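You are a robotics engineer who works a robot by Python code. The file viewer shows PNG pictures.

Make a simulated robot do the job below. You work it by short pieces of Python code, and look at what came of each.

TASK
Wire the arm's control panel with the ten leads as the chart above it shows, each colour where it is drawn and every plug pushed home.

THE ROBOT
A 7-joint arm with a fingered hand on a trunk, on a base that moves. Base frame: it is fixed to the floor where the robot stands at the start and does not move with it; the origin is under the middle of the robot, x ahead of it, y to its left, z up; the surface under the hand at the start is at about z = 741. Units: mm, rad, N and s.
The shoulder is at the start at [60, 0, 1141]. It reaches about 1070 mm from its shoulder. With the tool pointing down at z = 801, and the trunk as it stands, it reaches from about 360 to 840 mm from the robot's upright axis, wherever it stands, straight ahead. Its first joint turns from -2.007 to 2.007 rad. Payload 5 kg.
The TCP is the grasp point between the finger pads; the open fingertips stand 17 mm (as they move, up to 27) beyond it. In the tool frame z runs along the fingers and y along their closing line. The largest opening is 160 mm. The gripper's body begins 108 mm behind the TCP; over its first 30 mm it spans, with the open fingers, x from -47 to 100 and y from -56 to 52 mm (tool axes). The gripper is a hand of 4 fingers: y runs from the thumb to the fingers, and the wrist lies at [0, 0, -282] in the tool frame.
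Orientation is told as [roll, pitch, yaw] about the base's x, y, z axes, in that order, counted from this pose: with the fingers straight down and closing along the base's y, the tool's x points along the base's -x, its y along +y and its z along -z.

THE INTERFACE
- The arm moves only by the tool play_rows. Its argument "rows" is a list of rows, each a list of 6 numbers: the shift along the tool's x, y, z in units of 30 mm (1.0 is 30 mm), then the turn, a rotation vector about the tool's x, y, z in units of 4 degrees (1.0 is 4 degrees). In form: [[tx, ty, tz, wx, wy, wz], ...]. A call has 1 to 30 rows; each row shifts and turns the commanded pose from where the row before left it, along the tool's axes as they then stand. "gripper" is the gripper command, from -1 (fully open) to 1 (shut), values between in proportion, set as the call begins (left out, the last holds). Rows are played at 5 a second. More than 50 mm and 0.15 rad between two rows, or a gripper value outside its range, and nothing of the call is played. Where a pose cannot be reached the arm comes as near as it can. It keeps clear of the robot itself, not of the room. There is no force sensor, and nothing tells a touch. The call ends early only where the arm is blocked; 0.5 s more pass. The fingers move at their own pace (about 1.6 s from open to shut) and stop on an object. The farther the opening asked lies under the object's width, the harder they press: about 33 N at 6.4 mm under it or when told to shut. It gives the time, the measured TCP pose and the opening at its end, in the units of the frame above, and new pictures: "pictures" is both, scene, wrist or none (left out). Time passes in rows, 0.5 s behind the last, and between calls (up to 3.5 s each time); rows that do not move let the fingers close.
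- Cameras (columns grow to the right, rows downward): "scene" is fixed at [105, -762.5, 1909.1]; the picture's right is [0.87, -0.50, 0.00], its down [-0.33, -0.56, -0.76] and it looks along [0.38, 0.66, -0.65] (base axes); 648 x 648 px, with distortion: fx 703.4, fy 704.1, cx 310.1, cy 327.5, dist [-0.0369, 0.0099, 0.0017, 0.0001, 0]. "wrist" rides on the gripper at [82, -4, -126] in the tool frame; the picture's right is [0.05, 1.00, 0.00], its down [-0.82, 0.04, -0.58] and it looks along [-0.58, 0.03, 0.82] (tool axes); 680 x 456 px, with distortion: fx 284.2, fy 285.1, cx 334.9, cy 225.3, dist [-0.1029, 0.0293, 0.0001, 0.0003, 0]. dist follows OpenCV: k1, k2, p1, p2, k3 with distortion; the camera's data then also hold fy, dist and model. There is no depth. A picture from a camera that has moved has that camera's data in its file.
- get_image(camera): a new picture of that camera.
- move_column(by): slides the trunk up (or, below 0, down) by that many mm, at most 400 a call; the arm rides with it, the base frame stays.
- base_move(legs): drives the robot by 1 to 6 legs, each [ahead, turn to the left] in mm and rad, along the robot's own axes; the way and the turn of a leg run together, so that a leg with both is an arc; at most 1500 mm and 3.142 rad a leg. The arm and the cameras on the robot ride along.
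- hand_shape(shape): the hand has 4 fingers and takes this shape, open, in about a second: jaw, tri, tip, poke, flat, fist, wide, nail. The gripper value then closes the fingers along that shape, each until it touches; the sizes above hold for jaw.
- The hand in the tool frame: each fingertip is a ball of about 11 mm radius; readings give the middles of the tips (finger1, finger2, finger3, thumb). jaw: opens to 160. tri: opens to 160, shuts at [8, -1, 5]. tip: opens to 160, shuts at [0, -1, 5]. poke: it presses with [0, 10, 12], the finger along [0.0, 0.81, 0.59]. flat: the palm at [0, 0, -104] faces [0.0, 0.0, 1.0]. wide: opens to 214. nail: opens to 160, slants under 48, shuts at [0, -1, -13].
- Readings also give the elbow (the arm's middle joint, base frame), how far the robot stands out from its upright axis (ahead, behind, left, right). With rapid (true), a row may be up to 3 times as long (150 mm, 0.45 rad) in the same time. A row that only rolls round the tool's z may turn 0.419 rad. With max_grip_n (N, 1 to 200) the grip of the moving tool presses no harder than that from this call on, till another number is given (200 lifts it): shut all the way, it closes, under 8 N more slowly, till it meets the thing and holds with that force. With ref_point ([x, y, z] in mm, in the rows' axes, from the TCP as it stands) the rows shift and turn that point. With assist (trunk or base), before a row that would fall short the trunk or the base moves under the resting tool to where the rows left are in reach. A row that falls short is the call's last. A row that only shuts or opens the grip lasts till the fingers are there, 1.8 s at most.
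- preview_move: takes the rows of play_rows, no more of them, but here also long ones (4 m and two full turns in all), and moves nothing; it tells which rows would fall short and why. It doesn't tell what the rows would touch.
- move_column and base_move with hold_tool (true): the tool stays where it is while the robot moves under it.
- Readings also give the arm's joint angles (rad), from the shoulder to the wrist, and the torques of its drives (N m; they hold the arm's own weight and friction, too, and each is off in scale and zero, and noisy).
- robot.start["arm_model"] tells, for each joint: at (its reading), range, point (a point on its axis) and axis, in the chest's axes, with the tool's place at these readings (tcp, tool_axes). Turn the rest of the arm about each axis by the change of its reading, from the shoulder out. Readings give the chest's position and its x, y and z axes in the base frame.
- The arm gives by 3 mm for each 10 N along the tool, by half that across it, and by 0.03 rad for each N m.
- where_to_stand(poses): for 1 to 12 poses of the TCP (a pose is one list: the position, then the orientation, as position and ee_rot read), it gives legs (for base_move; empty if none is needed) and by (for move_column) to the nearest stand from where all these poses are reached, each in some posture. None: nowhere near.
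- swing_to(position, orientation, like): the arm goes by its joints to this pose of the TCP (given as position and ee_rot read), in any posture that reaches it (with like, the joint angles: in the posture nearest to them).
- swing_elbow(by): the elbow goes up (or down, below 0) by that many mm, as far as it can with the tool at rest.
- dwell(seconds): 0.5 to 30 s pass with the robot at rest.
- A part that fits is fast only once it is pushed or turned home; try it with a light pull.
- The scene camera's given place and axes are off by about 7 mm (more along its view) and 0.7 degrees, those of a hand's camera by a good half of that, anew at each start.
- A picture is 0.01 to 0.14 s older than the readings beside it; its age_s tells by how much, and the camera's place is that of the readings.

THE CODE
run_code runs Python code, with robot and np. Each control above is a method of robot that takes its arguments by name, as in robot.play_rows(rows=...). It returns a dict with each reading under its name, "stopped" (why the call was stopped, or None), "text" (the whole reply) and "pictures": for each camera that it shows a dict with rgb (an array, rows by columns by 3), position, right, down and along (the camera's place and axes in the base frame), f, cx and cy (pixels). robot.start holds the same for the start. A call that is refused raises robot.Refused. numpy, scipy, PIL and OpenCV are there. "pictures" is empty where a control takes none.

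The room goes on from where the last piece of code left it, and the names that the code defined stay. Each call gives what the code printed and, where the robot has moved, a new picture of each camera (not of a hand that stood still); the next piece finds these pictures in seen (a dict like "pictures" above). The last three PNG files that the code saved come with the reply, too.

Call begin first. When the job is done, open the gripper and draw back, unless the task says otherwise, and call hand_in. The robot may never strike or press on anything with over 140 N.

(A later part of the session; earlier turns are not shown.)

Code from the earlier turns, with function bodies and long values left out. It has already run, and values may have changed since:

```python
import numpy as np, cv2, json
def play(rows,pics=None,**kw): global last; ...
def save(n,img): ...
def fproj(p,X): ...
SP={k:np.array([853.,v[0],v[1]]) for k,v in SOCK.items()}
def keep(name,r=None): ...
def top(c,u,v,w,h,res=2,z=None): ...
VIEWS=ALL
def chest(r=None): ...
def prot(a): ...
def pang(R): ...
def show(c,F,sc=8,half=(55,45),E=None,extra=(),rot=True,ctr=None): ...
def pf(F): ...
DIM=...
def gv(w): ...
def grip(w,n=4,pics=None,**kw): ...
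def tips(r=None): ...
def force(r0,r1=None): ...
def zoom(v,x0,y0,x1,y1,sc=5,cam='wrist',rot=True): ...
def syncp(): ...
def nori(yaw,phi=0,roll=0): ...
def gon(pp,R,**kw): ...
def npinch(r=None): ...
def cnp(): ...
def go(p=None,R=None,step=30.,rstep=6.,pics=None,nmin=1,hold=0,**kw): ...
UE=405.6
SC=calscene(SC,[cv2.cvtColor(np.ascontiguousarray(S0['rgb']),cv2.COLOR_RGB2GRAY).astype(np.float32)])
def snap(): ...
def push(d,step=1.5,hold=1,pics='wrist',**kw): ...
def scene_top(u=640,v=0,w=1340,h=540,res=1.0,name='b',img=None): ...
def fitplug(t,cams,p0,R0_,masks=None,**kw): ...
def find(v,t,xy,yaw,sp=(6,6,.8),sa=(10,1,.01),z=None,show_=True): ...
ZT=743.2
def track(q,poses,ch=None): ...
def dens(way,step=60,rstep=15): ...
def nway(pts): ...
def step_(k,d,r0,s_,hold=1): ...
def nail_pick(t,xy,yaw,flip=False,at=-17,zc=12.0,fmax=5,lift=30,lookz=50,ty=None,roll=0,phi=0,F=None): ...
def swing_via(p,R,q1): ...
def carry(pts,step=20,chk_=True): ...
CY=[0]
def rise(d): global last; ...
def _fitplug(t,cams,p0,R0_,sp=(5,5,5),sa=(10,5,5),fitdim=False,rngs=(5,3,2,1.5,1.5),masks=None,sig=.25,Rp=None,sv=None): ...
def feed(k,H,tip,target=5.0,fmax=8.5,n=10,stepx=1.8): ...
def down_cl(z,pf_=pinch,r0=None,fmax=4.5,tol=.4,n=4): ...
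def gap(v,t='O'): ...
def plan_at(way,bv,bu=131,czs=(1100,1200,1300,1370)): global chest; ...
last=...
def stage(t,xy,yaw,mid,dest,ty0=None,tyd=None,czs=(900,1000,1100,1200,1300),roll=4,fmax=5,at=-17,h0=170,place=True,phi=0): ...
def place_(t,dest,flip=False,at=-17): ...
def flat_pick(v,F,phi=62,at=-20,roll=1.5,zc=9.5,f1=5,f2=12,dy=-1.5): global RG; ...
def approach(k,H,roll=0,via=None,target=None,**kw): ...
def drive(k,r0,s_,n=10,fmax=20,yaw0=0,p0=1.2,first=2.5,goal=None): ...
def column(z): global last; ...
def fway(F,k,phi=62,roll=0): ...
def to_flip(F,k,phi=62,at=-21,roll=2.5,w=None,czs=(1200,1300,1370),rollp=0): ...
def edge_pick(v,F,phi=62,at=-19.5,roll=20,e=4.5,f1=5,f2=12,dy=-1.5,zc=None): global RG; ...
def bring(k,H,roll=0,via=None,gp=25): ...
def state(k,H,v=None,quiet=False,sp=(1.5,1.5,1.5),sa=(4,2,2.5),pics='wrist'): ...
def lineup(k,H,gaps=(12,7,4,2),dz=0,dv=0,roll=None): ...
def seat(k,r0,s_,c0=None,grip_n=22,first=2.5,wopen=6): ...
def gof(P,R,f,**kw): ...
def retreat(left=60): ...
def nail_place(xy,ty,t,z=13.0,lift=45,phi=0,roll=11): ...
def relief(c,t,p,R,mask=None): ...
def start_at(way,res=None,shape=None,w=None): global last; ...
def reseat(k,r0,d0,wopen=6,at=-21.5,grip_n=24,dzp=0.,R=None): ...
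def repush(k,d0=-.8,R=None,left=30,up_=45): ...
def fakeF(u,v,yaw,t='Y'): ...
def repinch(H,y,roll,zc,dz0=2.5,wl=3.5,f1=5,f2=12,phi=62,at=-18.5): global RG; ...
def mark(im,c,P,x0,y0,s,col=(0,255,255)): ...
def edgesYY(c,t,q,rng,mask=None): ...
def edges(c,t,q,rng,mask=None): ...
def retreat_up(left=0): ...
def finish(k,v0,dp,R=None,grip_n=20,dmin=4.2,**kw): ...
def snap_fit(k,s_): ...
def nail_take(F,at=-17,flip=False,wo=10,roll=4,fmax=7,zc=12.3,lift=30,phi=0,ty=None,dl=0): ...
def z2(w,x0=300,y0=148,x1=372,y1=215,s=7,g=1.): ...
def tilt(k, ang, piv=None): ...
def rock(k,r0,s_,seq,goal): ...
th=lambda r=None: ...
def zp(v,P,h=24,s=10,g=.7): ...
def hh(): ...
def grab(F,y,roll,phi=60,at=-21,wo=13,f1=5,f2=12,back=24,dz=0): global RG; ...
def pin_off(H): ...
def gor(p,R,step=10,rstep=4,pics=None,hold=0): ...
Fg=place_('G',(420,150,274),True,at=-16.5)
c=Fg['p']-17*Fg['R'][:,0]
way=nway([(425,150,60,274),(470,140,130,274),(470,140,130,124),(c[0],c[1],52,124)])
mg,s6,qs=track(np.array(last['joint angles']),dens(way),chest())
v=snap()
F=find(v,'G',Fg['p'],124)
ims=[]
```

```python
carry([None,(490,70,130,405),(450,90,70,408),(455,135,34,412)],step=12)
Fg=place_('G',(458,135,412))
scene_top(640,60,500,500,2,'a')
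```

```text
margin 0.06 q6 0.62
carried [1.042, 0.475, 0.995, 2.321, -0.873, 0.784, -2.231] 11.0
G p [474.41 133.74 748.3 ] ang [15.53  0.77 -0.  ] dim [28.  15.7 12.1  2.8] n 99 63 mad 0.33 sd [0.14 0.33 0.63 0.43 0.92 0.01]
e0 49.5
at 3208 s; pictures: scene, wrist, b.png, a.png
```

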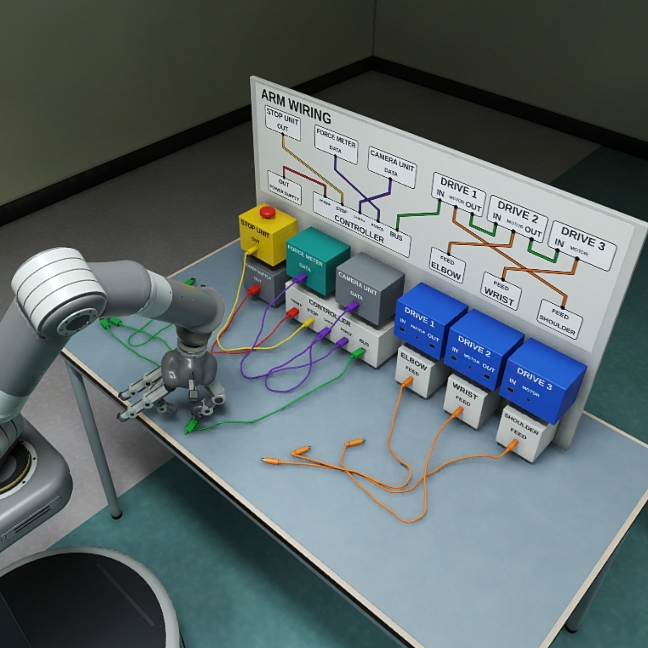

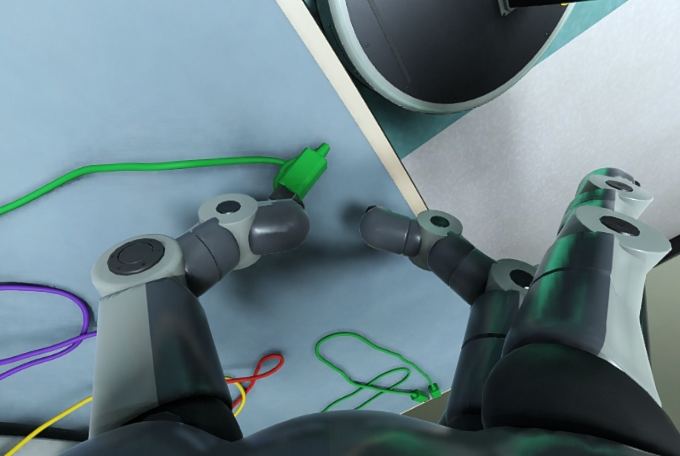

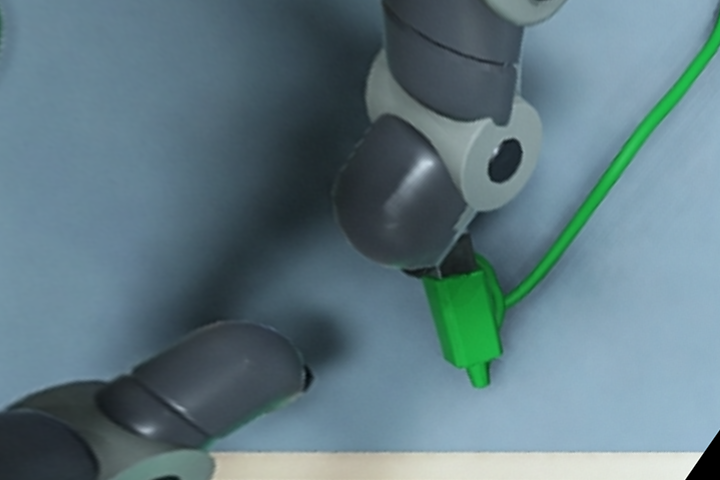

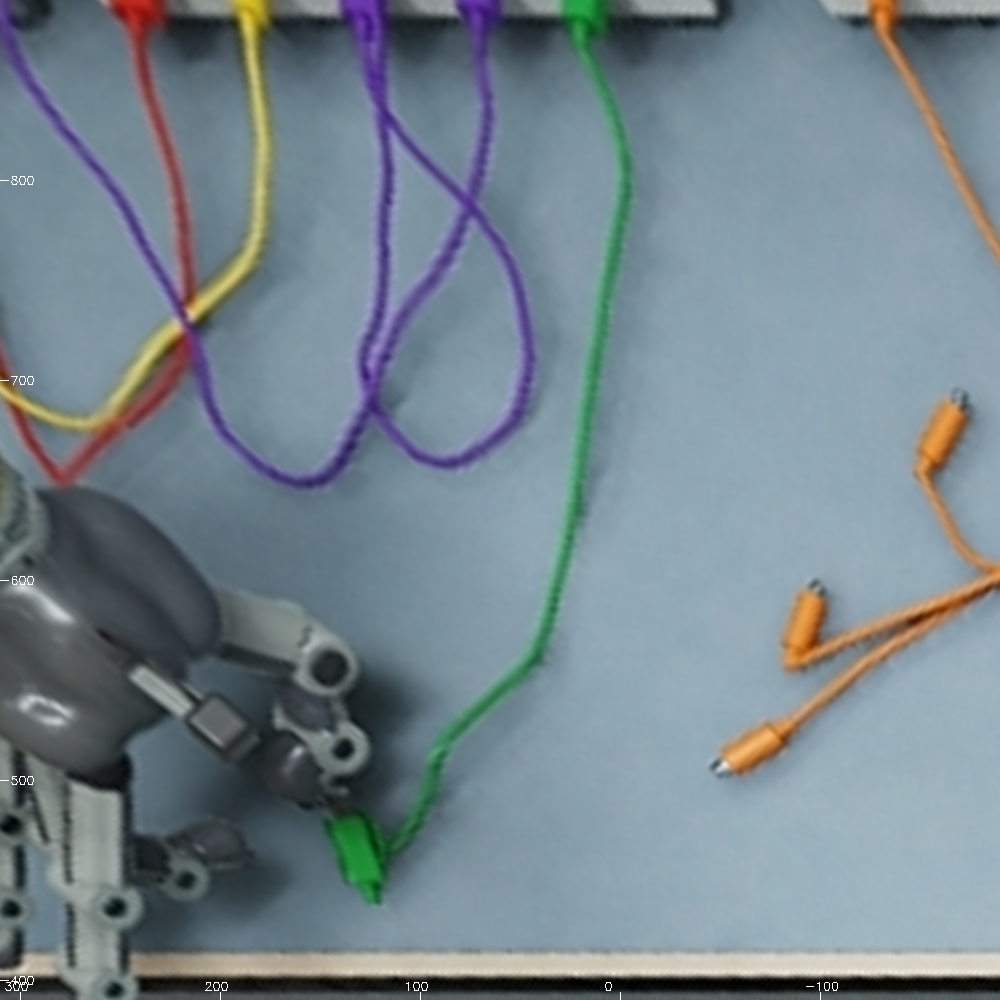

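```python
a=zp(VIEWS[-1],[460,130,750],40,7)
way=nway([(458,135,60,412),(470,130,110,412),(470,130,110,200),(455,128,52,200)])
mg,s6,qs=track(np.array(last['joint angles']),dens(way),chest());print(mg,s6)
ims=[a]
gon([470,130,ZT+110],nori(412),step=15)
for ty in (350,290):
    gon([470,130,ZT+95],nori(ty),step=15)
gon([462,128,ZT+60],nori(280),step=15,hold=1);v=snap();ims.append(zp(v,[460,130,750],40,7))
gon([462,128,ZT+60],nori(235),step=15);gon([458,128,ZT+55],nori(196),step=15,hold=1);v=snap();ims.append(zp(v,[460,130,750],40,7))
save('a',np.hstack(ims))
```

```text
0.12371408290184105 0.6880834751257412
at 3220 s; pictures: scene, wrist, a.png
```

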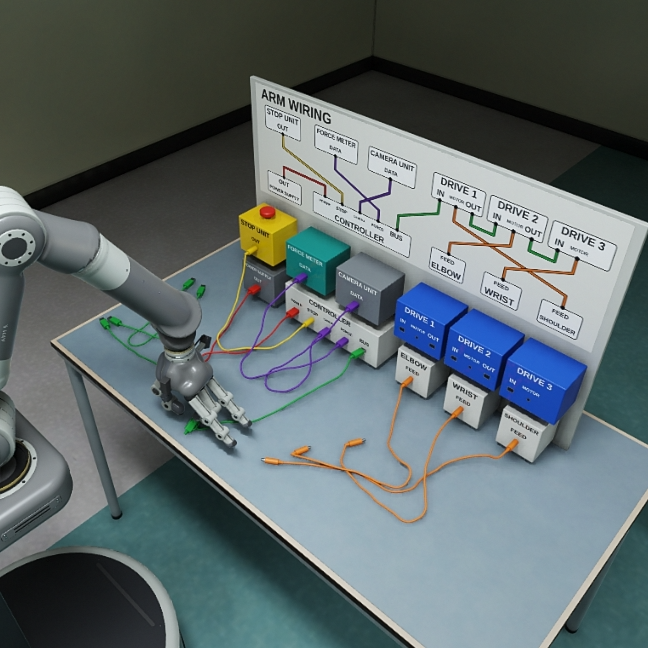

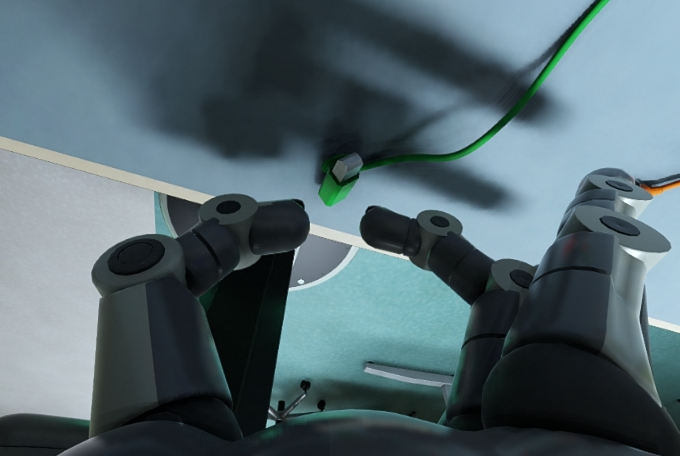

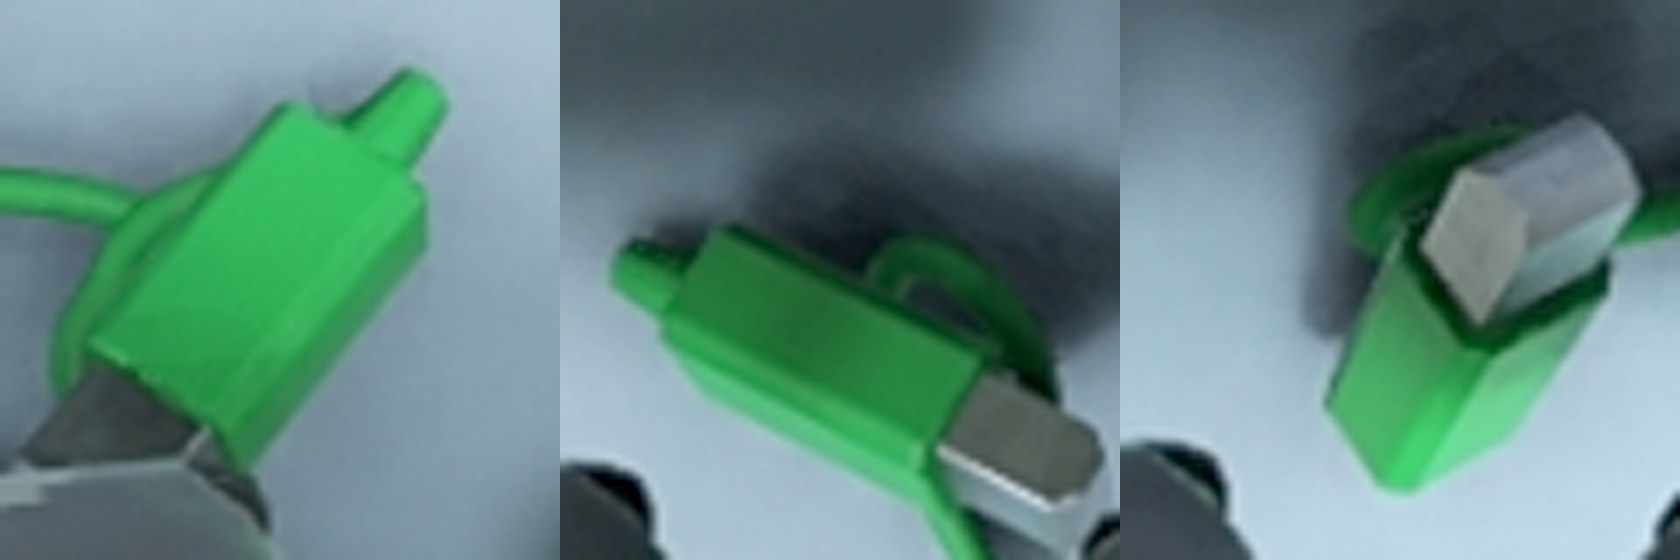

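```python
cams=[VIEWS[-3]['cam'],VIEWS[-2]['cam'],VIEWS[-1]['cam']];out=[]
for rr in (-50,-30,30,50):
    for pit in (10,25):
        G_=fitplug('G',cams,[473,133,ZT+16],prot([15,pit,rr]),sp=(5,5,5),sa=(8,10,15),rngs=(8,5,3,2,1.5));out.append(G_)
out.sort(key=lambda h:-h['inl'])
for g in out[:3]: pf(g)
G_=out[0];save('a',np.hstack([show(c,G_,6,(40,40),E=E,rot=False) for c,E in zip(cams,G_['E'])]))
```

```text
G p [472.46 125.63 765.75] ang [ 1.44 31.01 46.08] dim [28.  15.7 12.1  2.8] n 247 210 mad 0.26 sd [0.1  0.07 0.13 0.35 0.26 0.59]
G p [472.49 125.6  765.76] ang [ 1.29 31.06 46.33] dim [28.  15.7 12.1  2.8] n 246 204 mad 0.23 sd [0.1  0.07 0.13 0.31 0.32 0.57]
G p [472.5  125.58 765.76] ang [ 1.24 31.07 46.3 ] dim [28.  15.7 12.1  2.8] n 229 195 mad 0.24 sd [0.11 0.09 0.16 0.43 0.28 0.55]
at 3220 s; pictures: a.png
```

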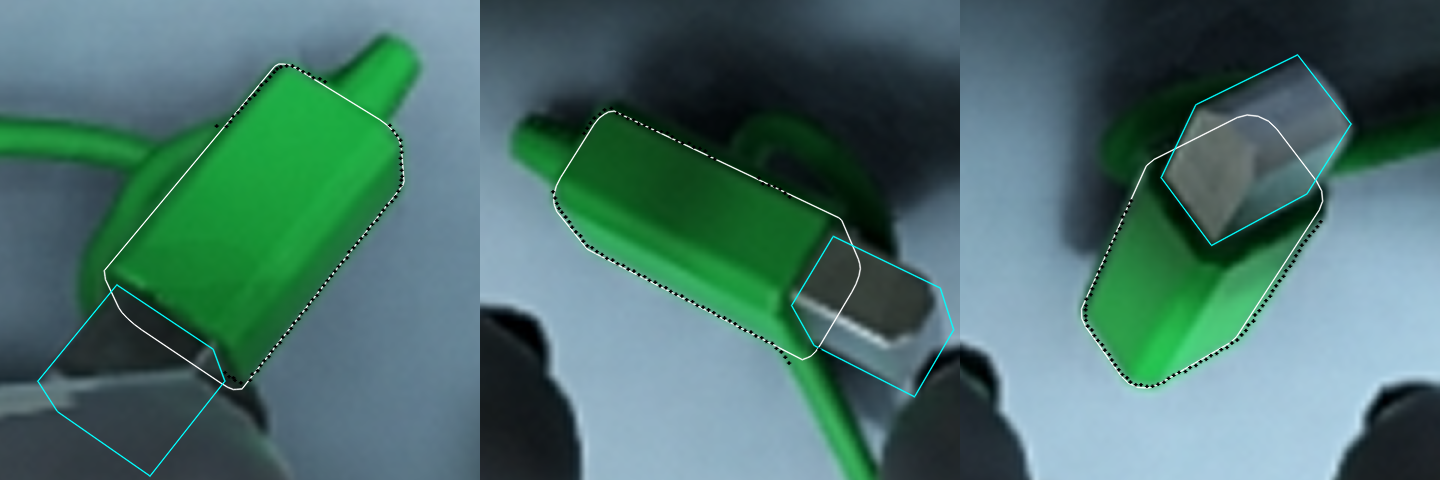

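```python
grip(70,2,max_grip_n=200);f2=np.array(last['fingertips'])[1];print(last['fingertips'])
Rh=nori(185,0,roll=3)
gof([466,100,ZT+48],Rh,f2,step=10,hold=1);r0=last
t2=lambda r=None:tips(r)[1]
push(np.array([466,100,ZT+20])-t2(),step=5,hold=1,pics='wrist');a=VIEWS[-1];print(tips()-[0,0,ZT],force(r0))
push([0,22,-1],step=3,hold=1);b=VIEWS[-1];print(force(r0))
push([-3,22,-3],step=3,hold=1);c=VIEWS[-1];print(force(r0),t2()-[0,0,ZT])
push([0,-6,0],step=4,hold=0,pics=None);push([0,0,40],step=8,hold=1,pics='both');d=VIEWS[-1];syncp()
save('a',np.hstack([top(w['cam'],465,135,120,120,3.5) for w in (a,b,c,d)]))
```

```text
[[30.4, 125.2, -15.2], [0.1, 45.2, 5.2], [-29.8, 125.0, -14.4], [-0.2, -47.8, 3.2]]
[[501.21  24.29  44.21]
 [464.05 100.23  19.99]
 [441.2   19.46  44.48]
 [456.   192.85  16.88]] [ 1.22 -0.44 -1.41]
[ 0.65 -0.43 -0.2 ]
[ 0.61 -1.63  1.27] [461.12 143.54  16.28]
at 3231 s; pictures: scene, wrist, a.png
```

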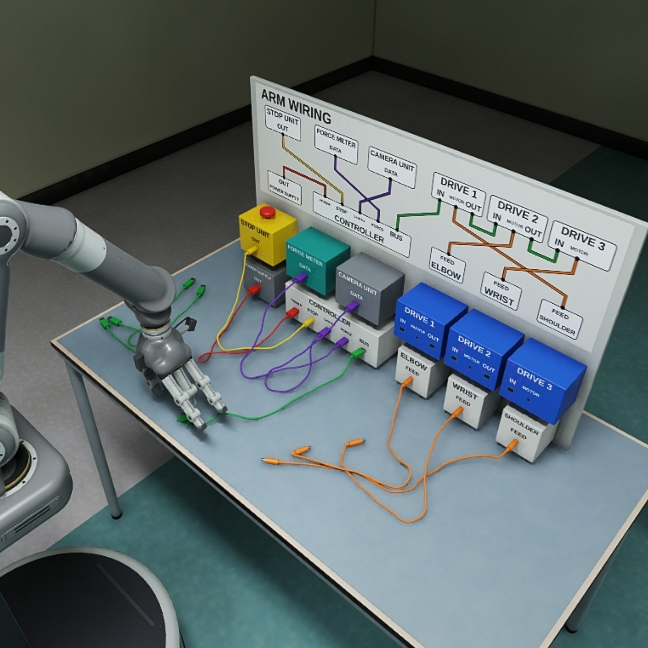

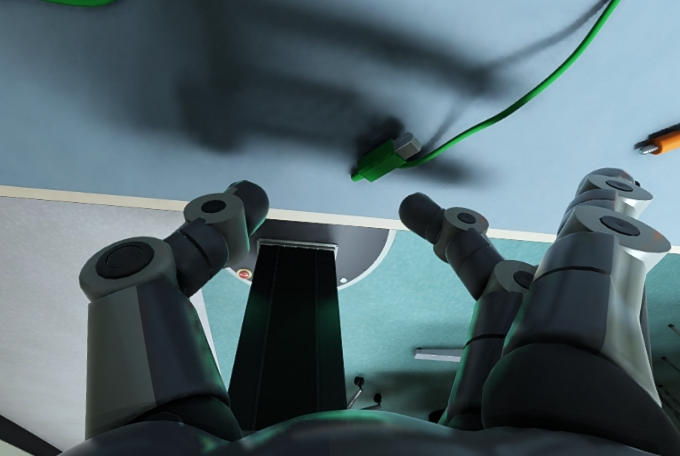

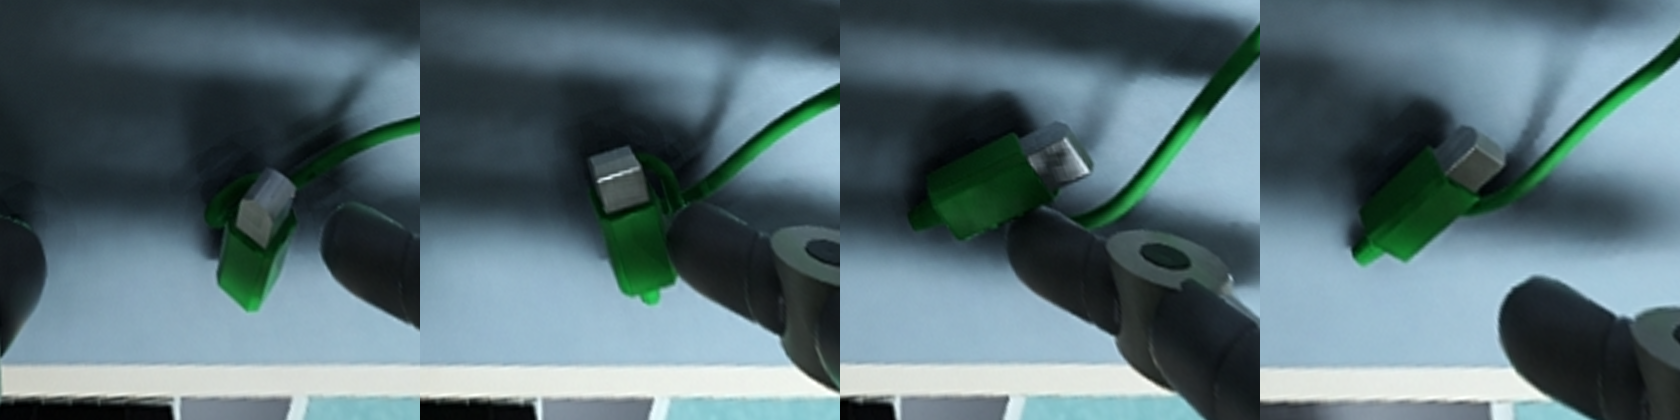

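```python
grip(DIM['G'][1]+12,1,max_grip_n=200)
va=VIEWS[-1]
gon([455,165,ZT+60],nori(140),step=12,hold=1);vb=snap()
gon([450,175,ZT+60],nori(105),step=12,hold=1);vc=snap()
cams=[va['cam'],vb['cam'],vc['cam']];out=[]
for rr in (-30,0,30,60):
    for pit in (10,28):
        G_=fitplug('G',cams,[470,143,ZT+18],prot([-45,pit,rr]),sp=(6,6,6),sa=(10,10,15),rngs=(10,8,5,3,2,1.5));out.append(G_)
out.sort(key=lambda h:-h['inl'])
for g in out[:3]: pf(g)
G_=out[0];save('a',np.hstack([show(c,G_,6,(40,40),E=E,rot=False) for c,E in zip(cams,G_['E'])]))
```

```text
G p [479.78 143.7  757.17] ang [-37.94  14.23  17.73] dim [28.  15.7 12.1  2.8] n 179 146 mad 0.23 sd [0.08 0.08 0.18 0.21 0.5  1.23]
G p [477.23 145.59 755.66] ang [-38.09  12.51 -44.05] dim [28.  15.7 12.1  2.8] n 171 123 mad 0.25 sd [0.1  0.09 0.19 0.19 0.58 0.95]
G p [477.2  145.6  755.71] ang [-38.13  12.63 -44.3 ] dim [28.  15.7 12.1  2.8] n 169 121 mad 0.22 sd [0.1  0.09 0.19 0.35 0.49 0.96]
at 3237 s; pictures: scene, wrist, a.png
```

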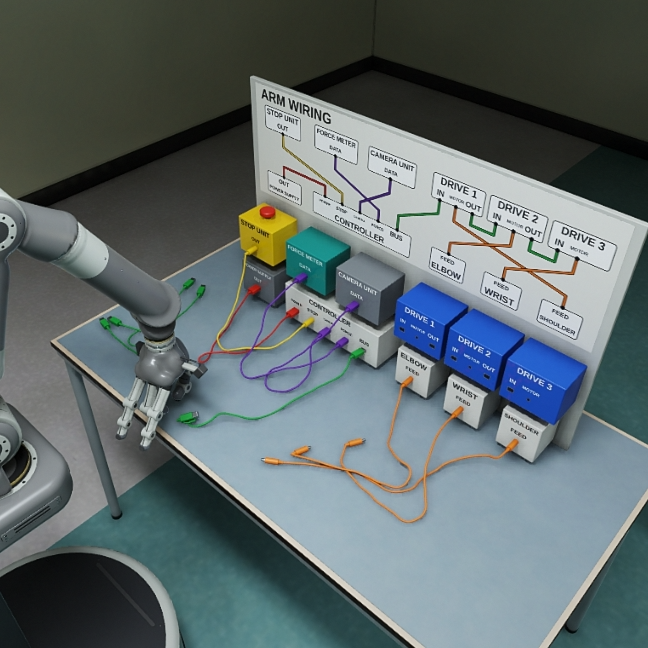

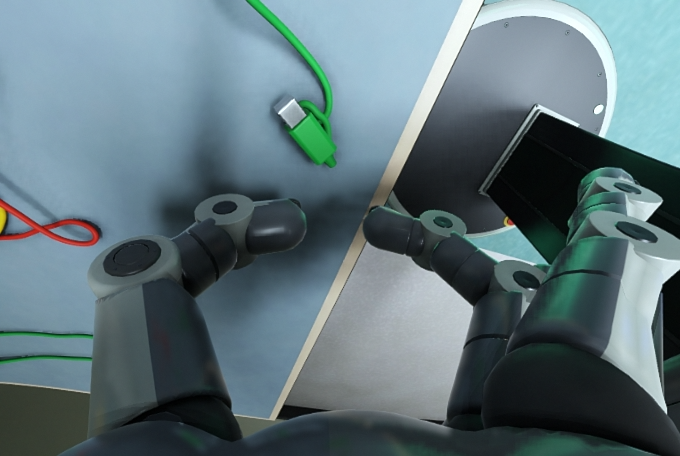

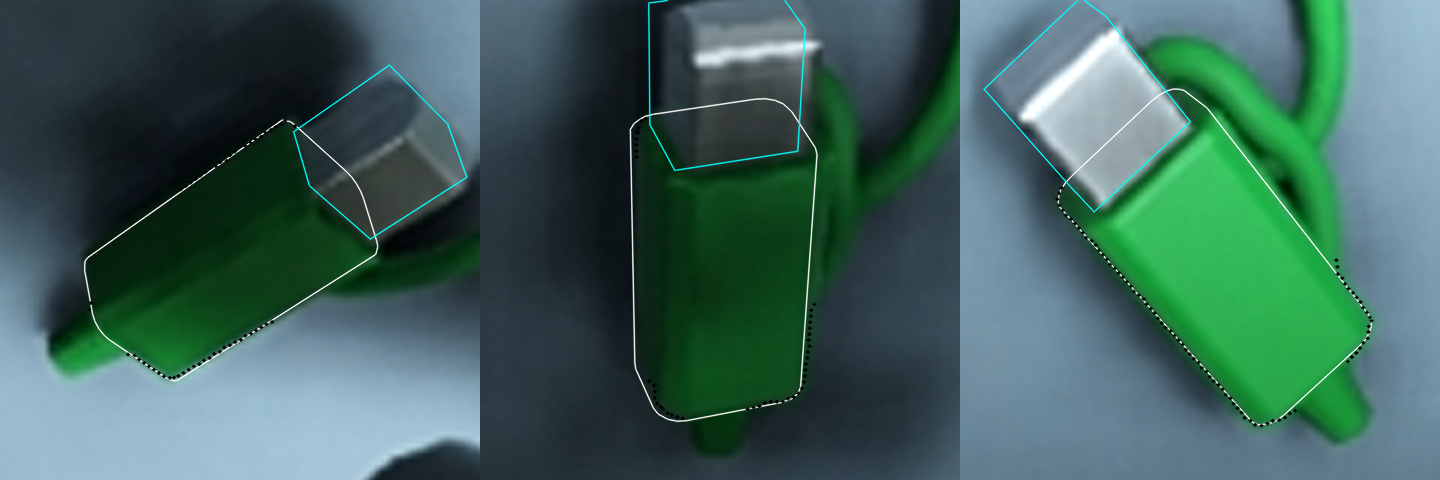

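```python
nail_take(G_,at=-17,flip=True,wo=11,lift=60,roll=-4,phi=-12,zc=17);CY[0]=142
ty=142;gon(cnp()+[0,0,30],nori(142),step=10,hold=1);v=snap()
save('b',zoom(v,235,120,435,300,4))
```

```text
down 18.8 [ 1.21  0.49 -1.48] tips [18.66 16.43  6.9  21.45]
shut 8.7
up 8.7
at 3248 s; pictures: scene, wrist, a.png, b.png
```

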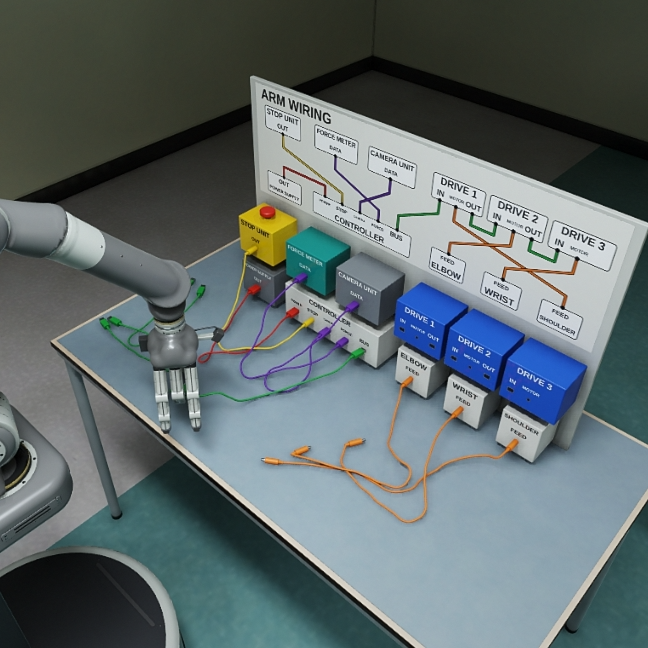

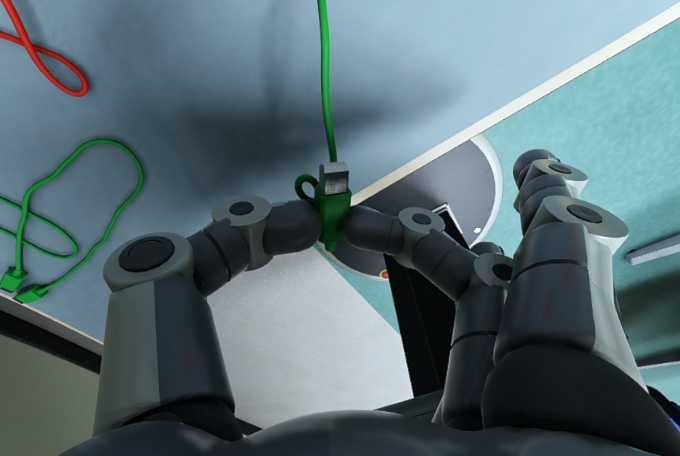

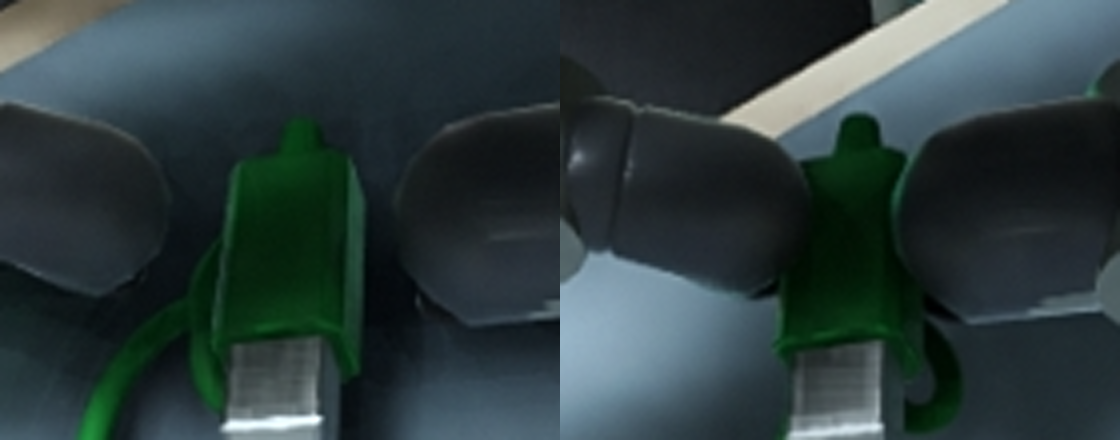

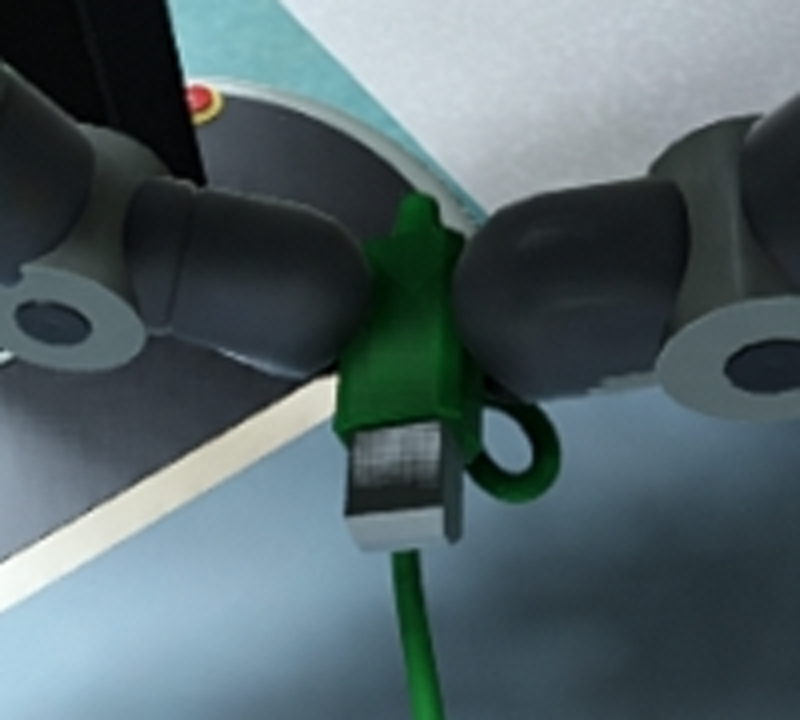

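```python
def both():
    go(pics='both',hold=1);w=keep('x');s=last['pictures']['scene']['rgb']
    q=fproj(SC,npinch()).astype(int)
    return np.vstack([cv2.resize(w['wrist']['rgb'][40:300,205:465],(390,390),interpolation=cv2.INTER_CUBIC),cv2.resize(s[q[1]-35:q[1]+95,q[0]-45:q[0]+85],(390,390),interpolation=cv2.INTER_CUBIC)])
carry([None,(520,100,160,150),(560,60,200,160)],step=12);ims=[both()]
for ty in (220,280,340):
    carry([None,(560,60,200,ty)],step=14);ims.append(both())
save('b',np.hstack(ims))
```

```text
margin 0.31 q6 0.87
carried [0.468, 0.272, 0.234, 1.799, -0.44, 1.288, 1.356] 8.6
margin 0.57 q6 1.26
carried [0.562, 0.283, 0.351, 1.798, -0.478, 1.29, 0.34] 8.6
margin 0.57 q6 1.26
carried [0.7, 0.298, 0.518, 1.799, -0.536, 1.299, -0.661] 7.9
margin 0.57 q6 1.26
carried [0.836, 0.33, 0.688, 1.798, -0.604, 1.312, -1.656] 8.1
at 3262 s; pictures: scene, wrist, b.png
```

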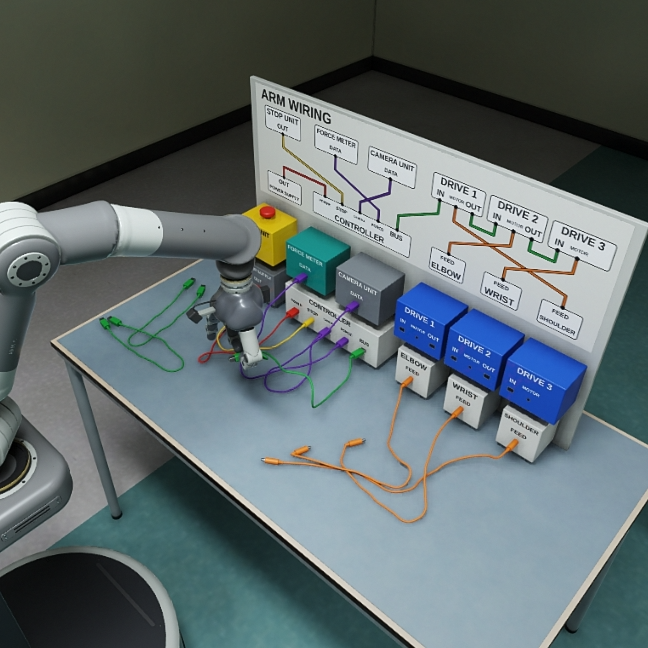

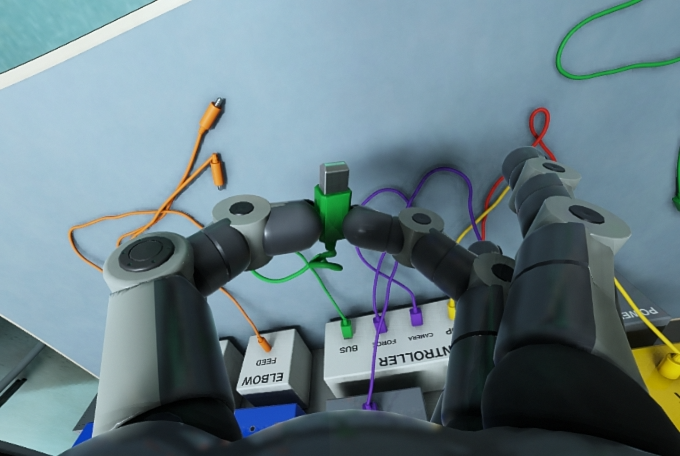

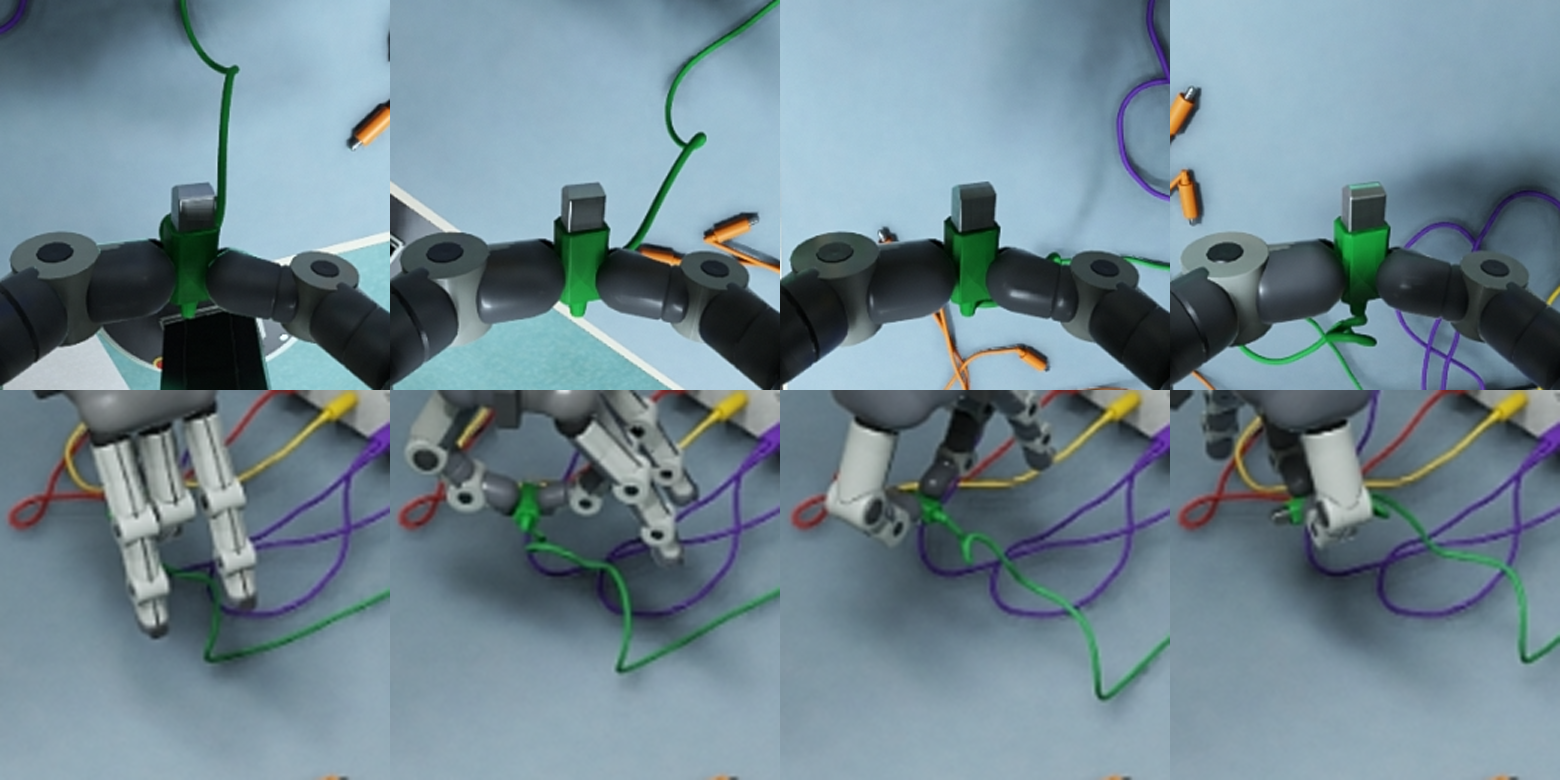

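```python
carry([None,(615,-35,300,345)],step=14)
def sc_(P,h=70,s=3):
    s_=robot.get_image(camera='scene')['pictures']['scene']['rgb'];q=fproj(SC,np.array(P)).astype(int)
    return cv2.resize(s_[q[1]-30:q[1]+2*h,q[0]-40:q[0]+100],None,fx=s,fy=s,interpolation=cv2.INTER_CUBIC)
rise(100);r0=last;ims=[sc_(npinch())]
for i in range(7):
    rise(30 if i<2 else 12);f=force(r0);d=np.linalg.norm(npinch()-(SP['CBUS']-[40,0,0]));print(f,'dist %.0f'%d)
    if i in (1,): ims.append(sc_(npinch()))
    if f[2]<-1.8: break
ims.append(sc_(npinch()));save('b',np.hstack(ims))
```

```text
margin 0.57 q6 1.26
carried [0.806, 0.48, 0.613, 1.314, -0.812, 1.74, -2.047] 8.1
chest z 1102.5 pinch h 400 8.3 None
chest z 1129.9 pinch h 431 8.3 None
[ 0.11 -0.03 -0.12] dist 443
chest z 1162.6 pinch h 461 8.3 None
[-0.79  0.66  0.7 ] dist 468
chest z 1172.5 pinch h 474 8.3 None
[-0.33  0.29  0.32] dist 480
chest z 1185.7 pinch h 484 8.3 None
[ 0.58  0.02 -0.82] dist 489
chest z 1196.7 pinch h 495 8.3 None
[ 0.75 -0.02 -0.97] dist 499
chest z 1209.0 pinch h 507 8.3 None
[ 0.11 -0.08 -0.42] dist 510
chest z 1222.0 pinch h 520 8.1 None
[-0.26  0.08 -0.19] dist 521
at 3273 s; pictures: scene, wrist, b.png
```

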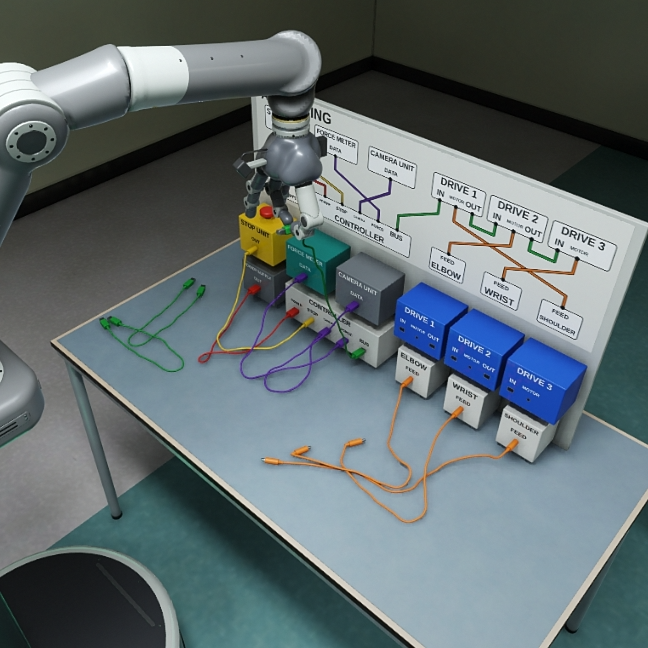

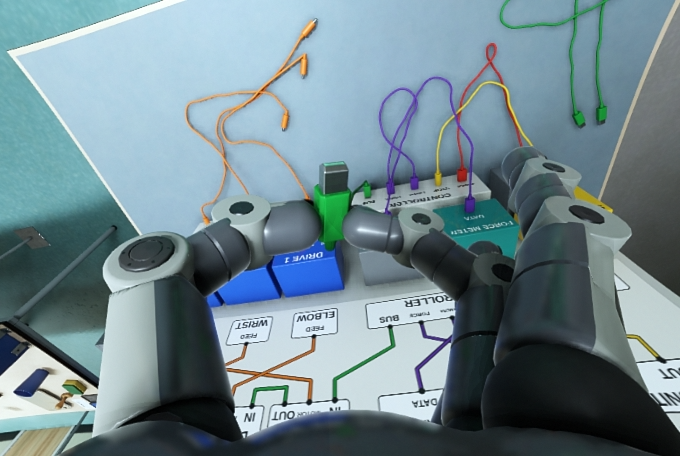

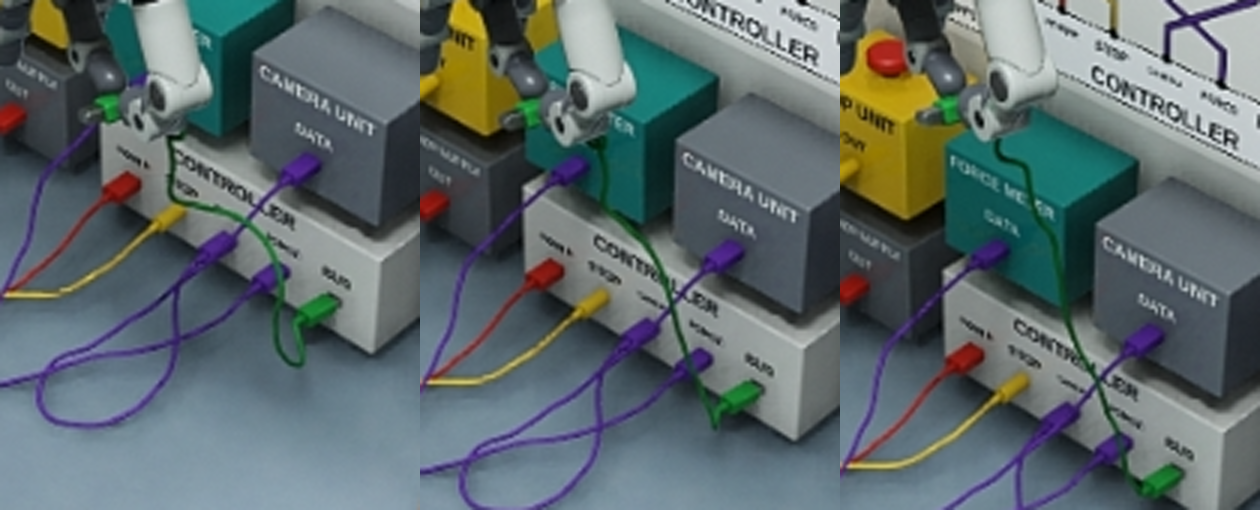

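```python
def favg(r0,n=3):
    fs=[]
    for i in range(n): play([[0]*6]);fs.append(force(r0))
    return np.mean(fs,0)
for i in range(4):
    rise(7);f=favg(r0);d=np.linalg.norm(npinch()-(SP['CBUS']-[40,0,0]));print(f,'dist %.0f'%d)
    if f[2]<-1.2: break
a=sc_(npinch());rise(-120);b=sc_(npinch());save('b',np.hstack([a,b]))
```

```text
chest z 1228.4 pinch h 528 8.0 None
[ 0.6  -0.07 -0.52] dist 528
chest z 1235.4 pinch h 534 8.1 None
[ 0.45  0.   -0.88] dist 534
chest z 1240.1 pinch h 540 8.0 None
[ 0.68  0.2  -1.17] dist 540
chest z 1249.8 pinch h 549 7.3 None
[0.21 0.04 0.12] dist 548
chest z 1129.0 pinch h 428 7.2 None
at 3283 s; pictures: scene, wrist, b.png
```

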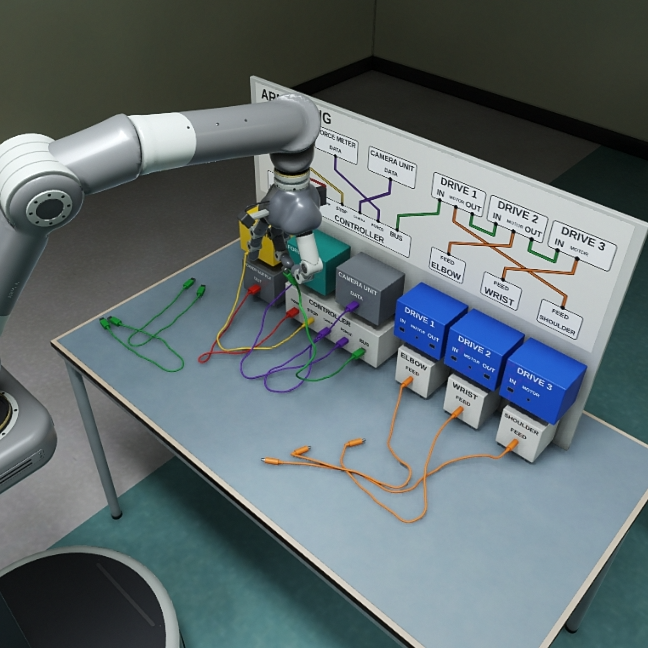

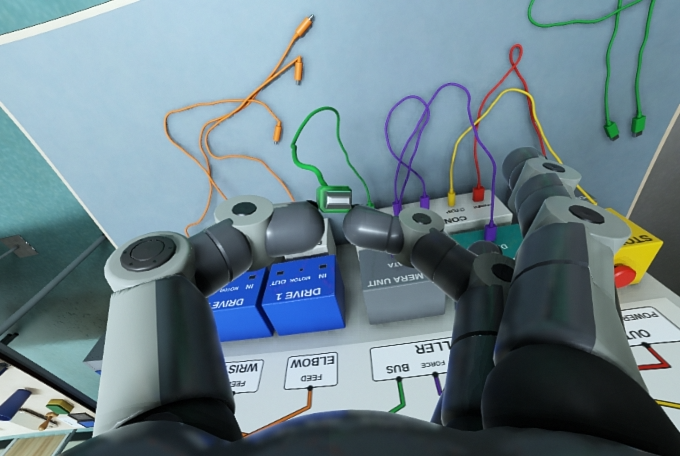

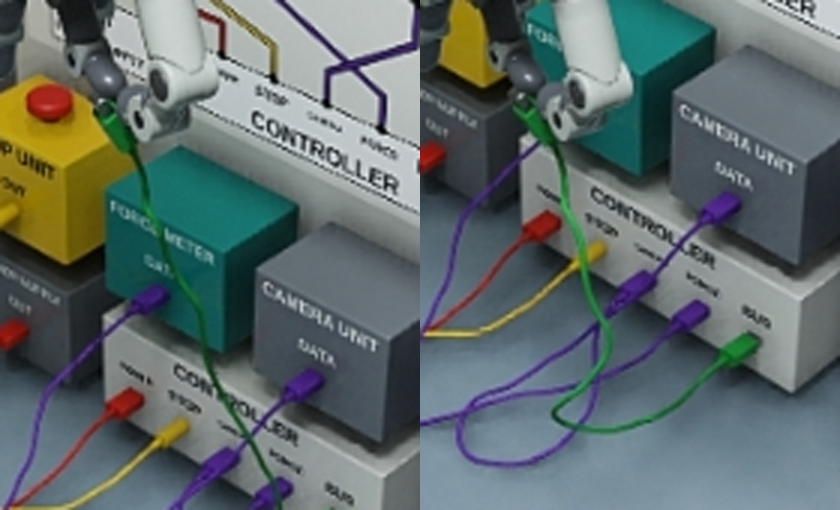

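```python
syncp();CY[0]=345
carry([None,(540,0,hh()-10,330)],step=10);rise(-130)
carry([None,(480,20,200,310),(455,50,110,295)],step=10)
gon([445,100,ZT+55],nori(285,15,8),step=8,rstep=4)
gon([440,140,ZT+30],nori(280,22,10),step=6,rstep=4,pics='both',hold=1);a=keep('x');print(last['opening'],tips()[:,2]-ZT)
save('a',zoom(a,235,120,435,300,4,rot=False))
```

```text
margin 0.50 q6 1.53
carried [0.927, 0.222, 0.625, 1.669, -0.588, 1.538, -1.791] 7.1
chest z 1000.5 pinch h 290 7.1 None
margin 0.36 q6 0.90
carried [0.867, 0.187, 0.543, 2.213, -0.368, 0.899, -0.916] 6.8
6.7 [18.69 29.6  40.76 26.54]
at 3297 s; pictures: scene, wrist, a.png
```

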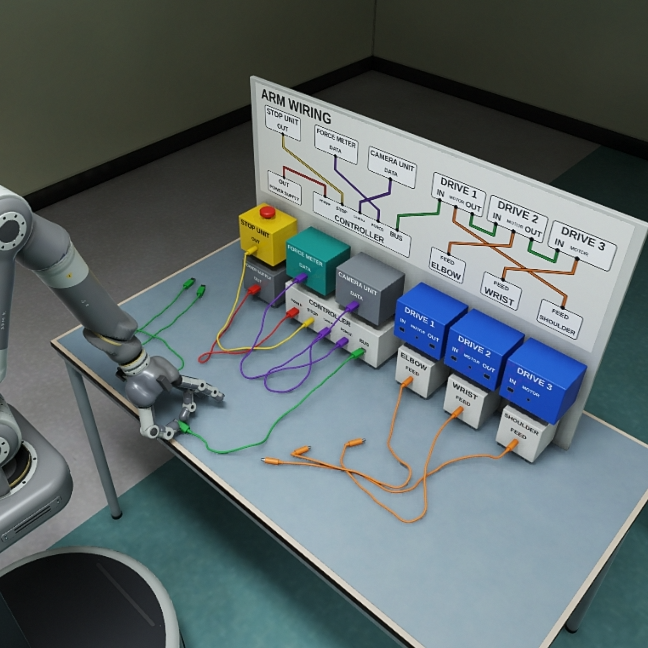

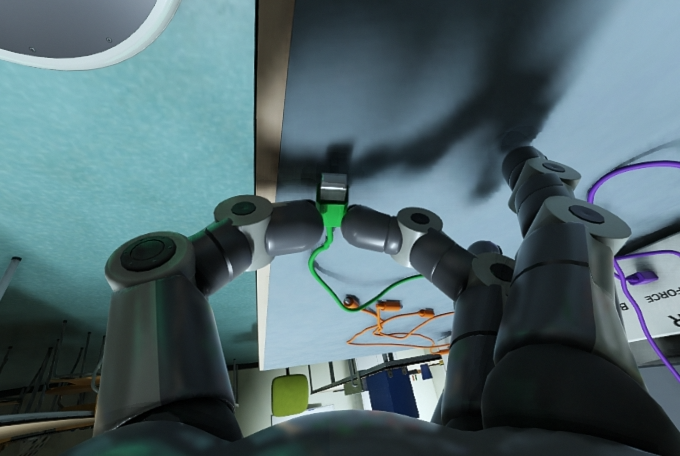

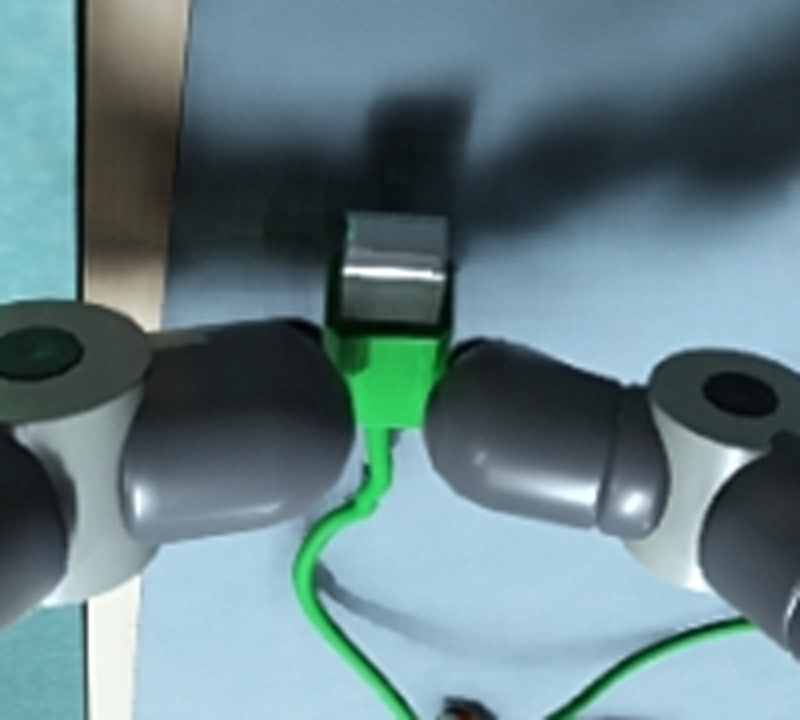

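```python
gon([423,205,ZT+23],nori(278,14,13),step=6,rstep=3,hold=1);r0=last
d=np.r_[422,205,ZT+17.5]-npinch();push(d,step=3,pics=None);print(force(r0),tips()[:,2]-ZT)
push(0,hold=5,pics=None,gripper=gv(DIM['G'][1]+8),max_grip_n=200);push([0,0,30],step=8,hold=0,pics=None);syncp()
gon([422,205,ZT+58],nori(278,0,8),step=8,hold=1);v=snap()
Fg=find(v,'G',(419,225),98,sa=(14,1,.01),sp=(8,8,.8));print('e0 %.1f'%((Fg['p']-20*Fg['R'][:,0])[0]-UE));save('b',top(v['cam'],450,200,240,160,3))
```

```text
Traceback (most recent call last):
  File "code262", line 1, in <module>
    gon([423,205,ZT+23],nori(278,14,13),step=6,rstep=3,hold=1);r0=last
    ~~~^^^^^^^^^^^^^^^^^^^^^^^^^^^^^^^^^^^^^^^^^^^^^^^^^^^^^^^
  File "code26", line 6, in gon
    def gon(pp,R,**kw): return go(np.array(pp,float)-R@NC,R,**kw)
                               ~~^^^^^^^^^^^^^^^^^^^^^^^^^^^^^^^^
  File "code40", line 9, in go
    sync();raise RuntimeError('move fell short %s %s %s | %s'%(e[0],e[1],r['joint angles'],r['text'][:200]))
           ^^^^^^^^^^^^^^^^^^^^^^^^^^^^^^^^^^^^^^^^^^^^^^^^^^^^^^^^^^^^^^^^^^^^^^^^^^^^^^^^^^^^^^^^^^^^^^^^^
RuntimeError: move fell short [ 11.22 -30.06   3.92] [-4.14  1.28 -0.03] [0.234, 0.223, 0.44, 2.56, -1.3, 0.524, 1.011] | clock: 3298.3
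position: [371.1, 290.5, 758.1]
ee_rot: [0.204, -0.308, -1.19]
opening: 6.3
shape: nail
fingertips: [[30.5, 94.9, 4.6], [-0.4, 11.9, -11.9], [-29.8, 95.0, 4.7], [-0.8, -18.4, -13.9]]
joi
at 3298 s; pictures: scene, wrist
```

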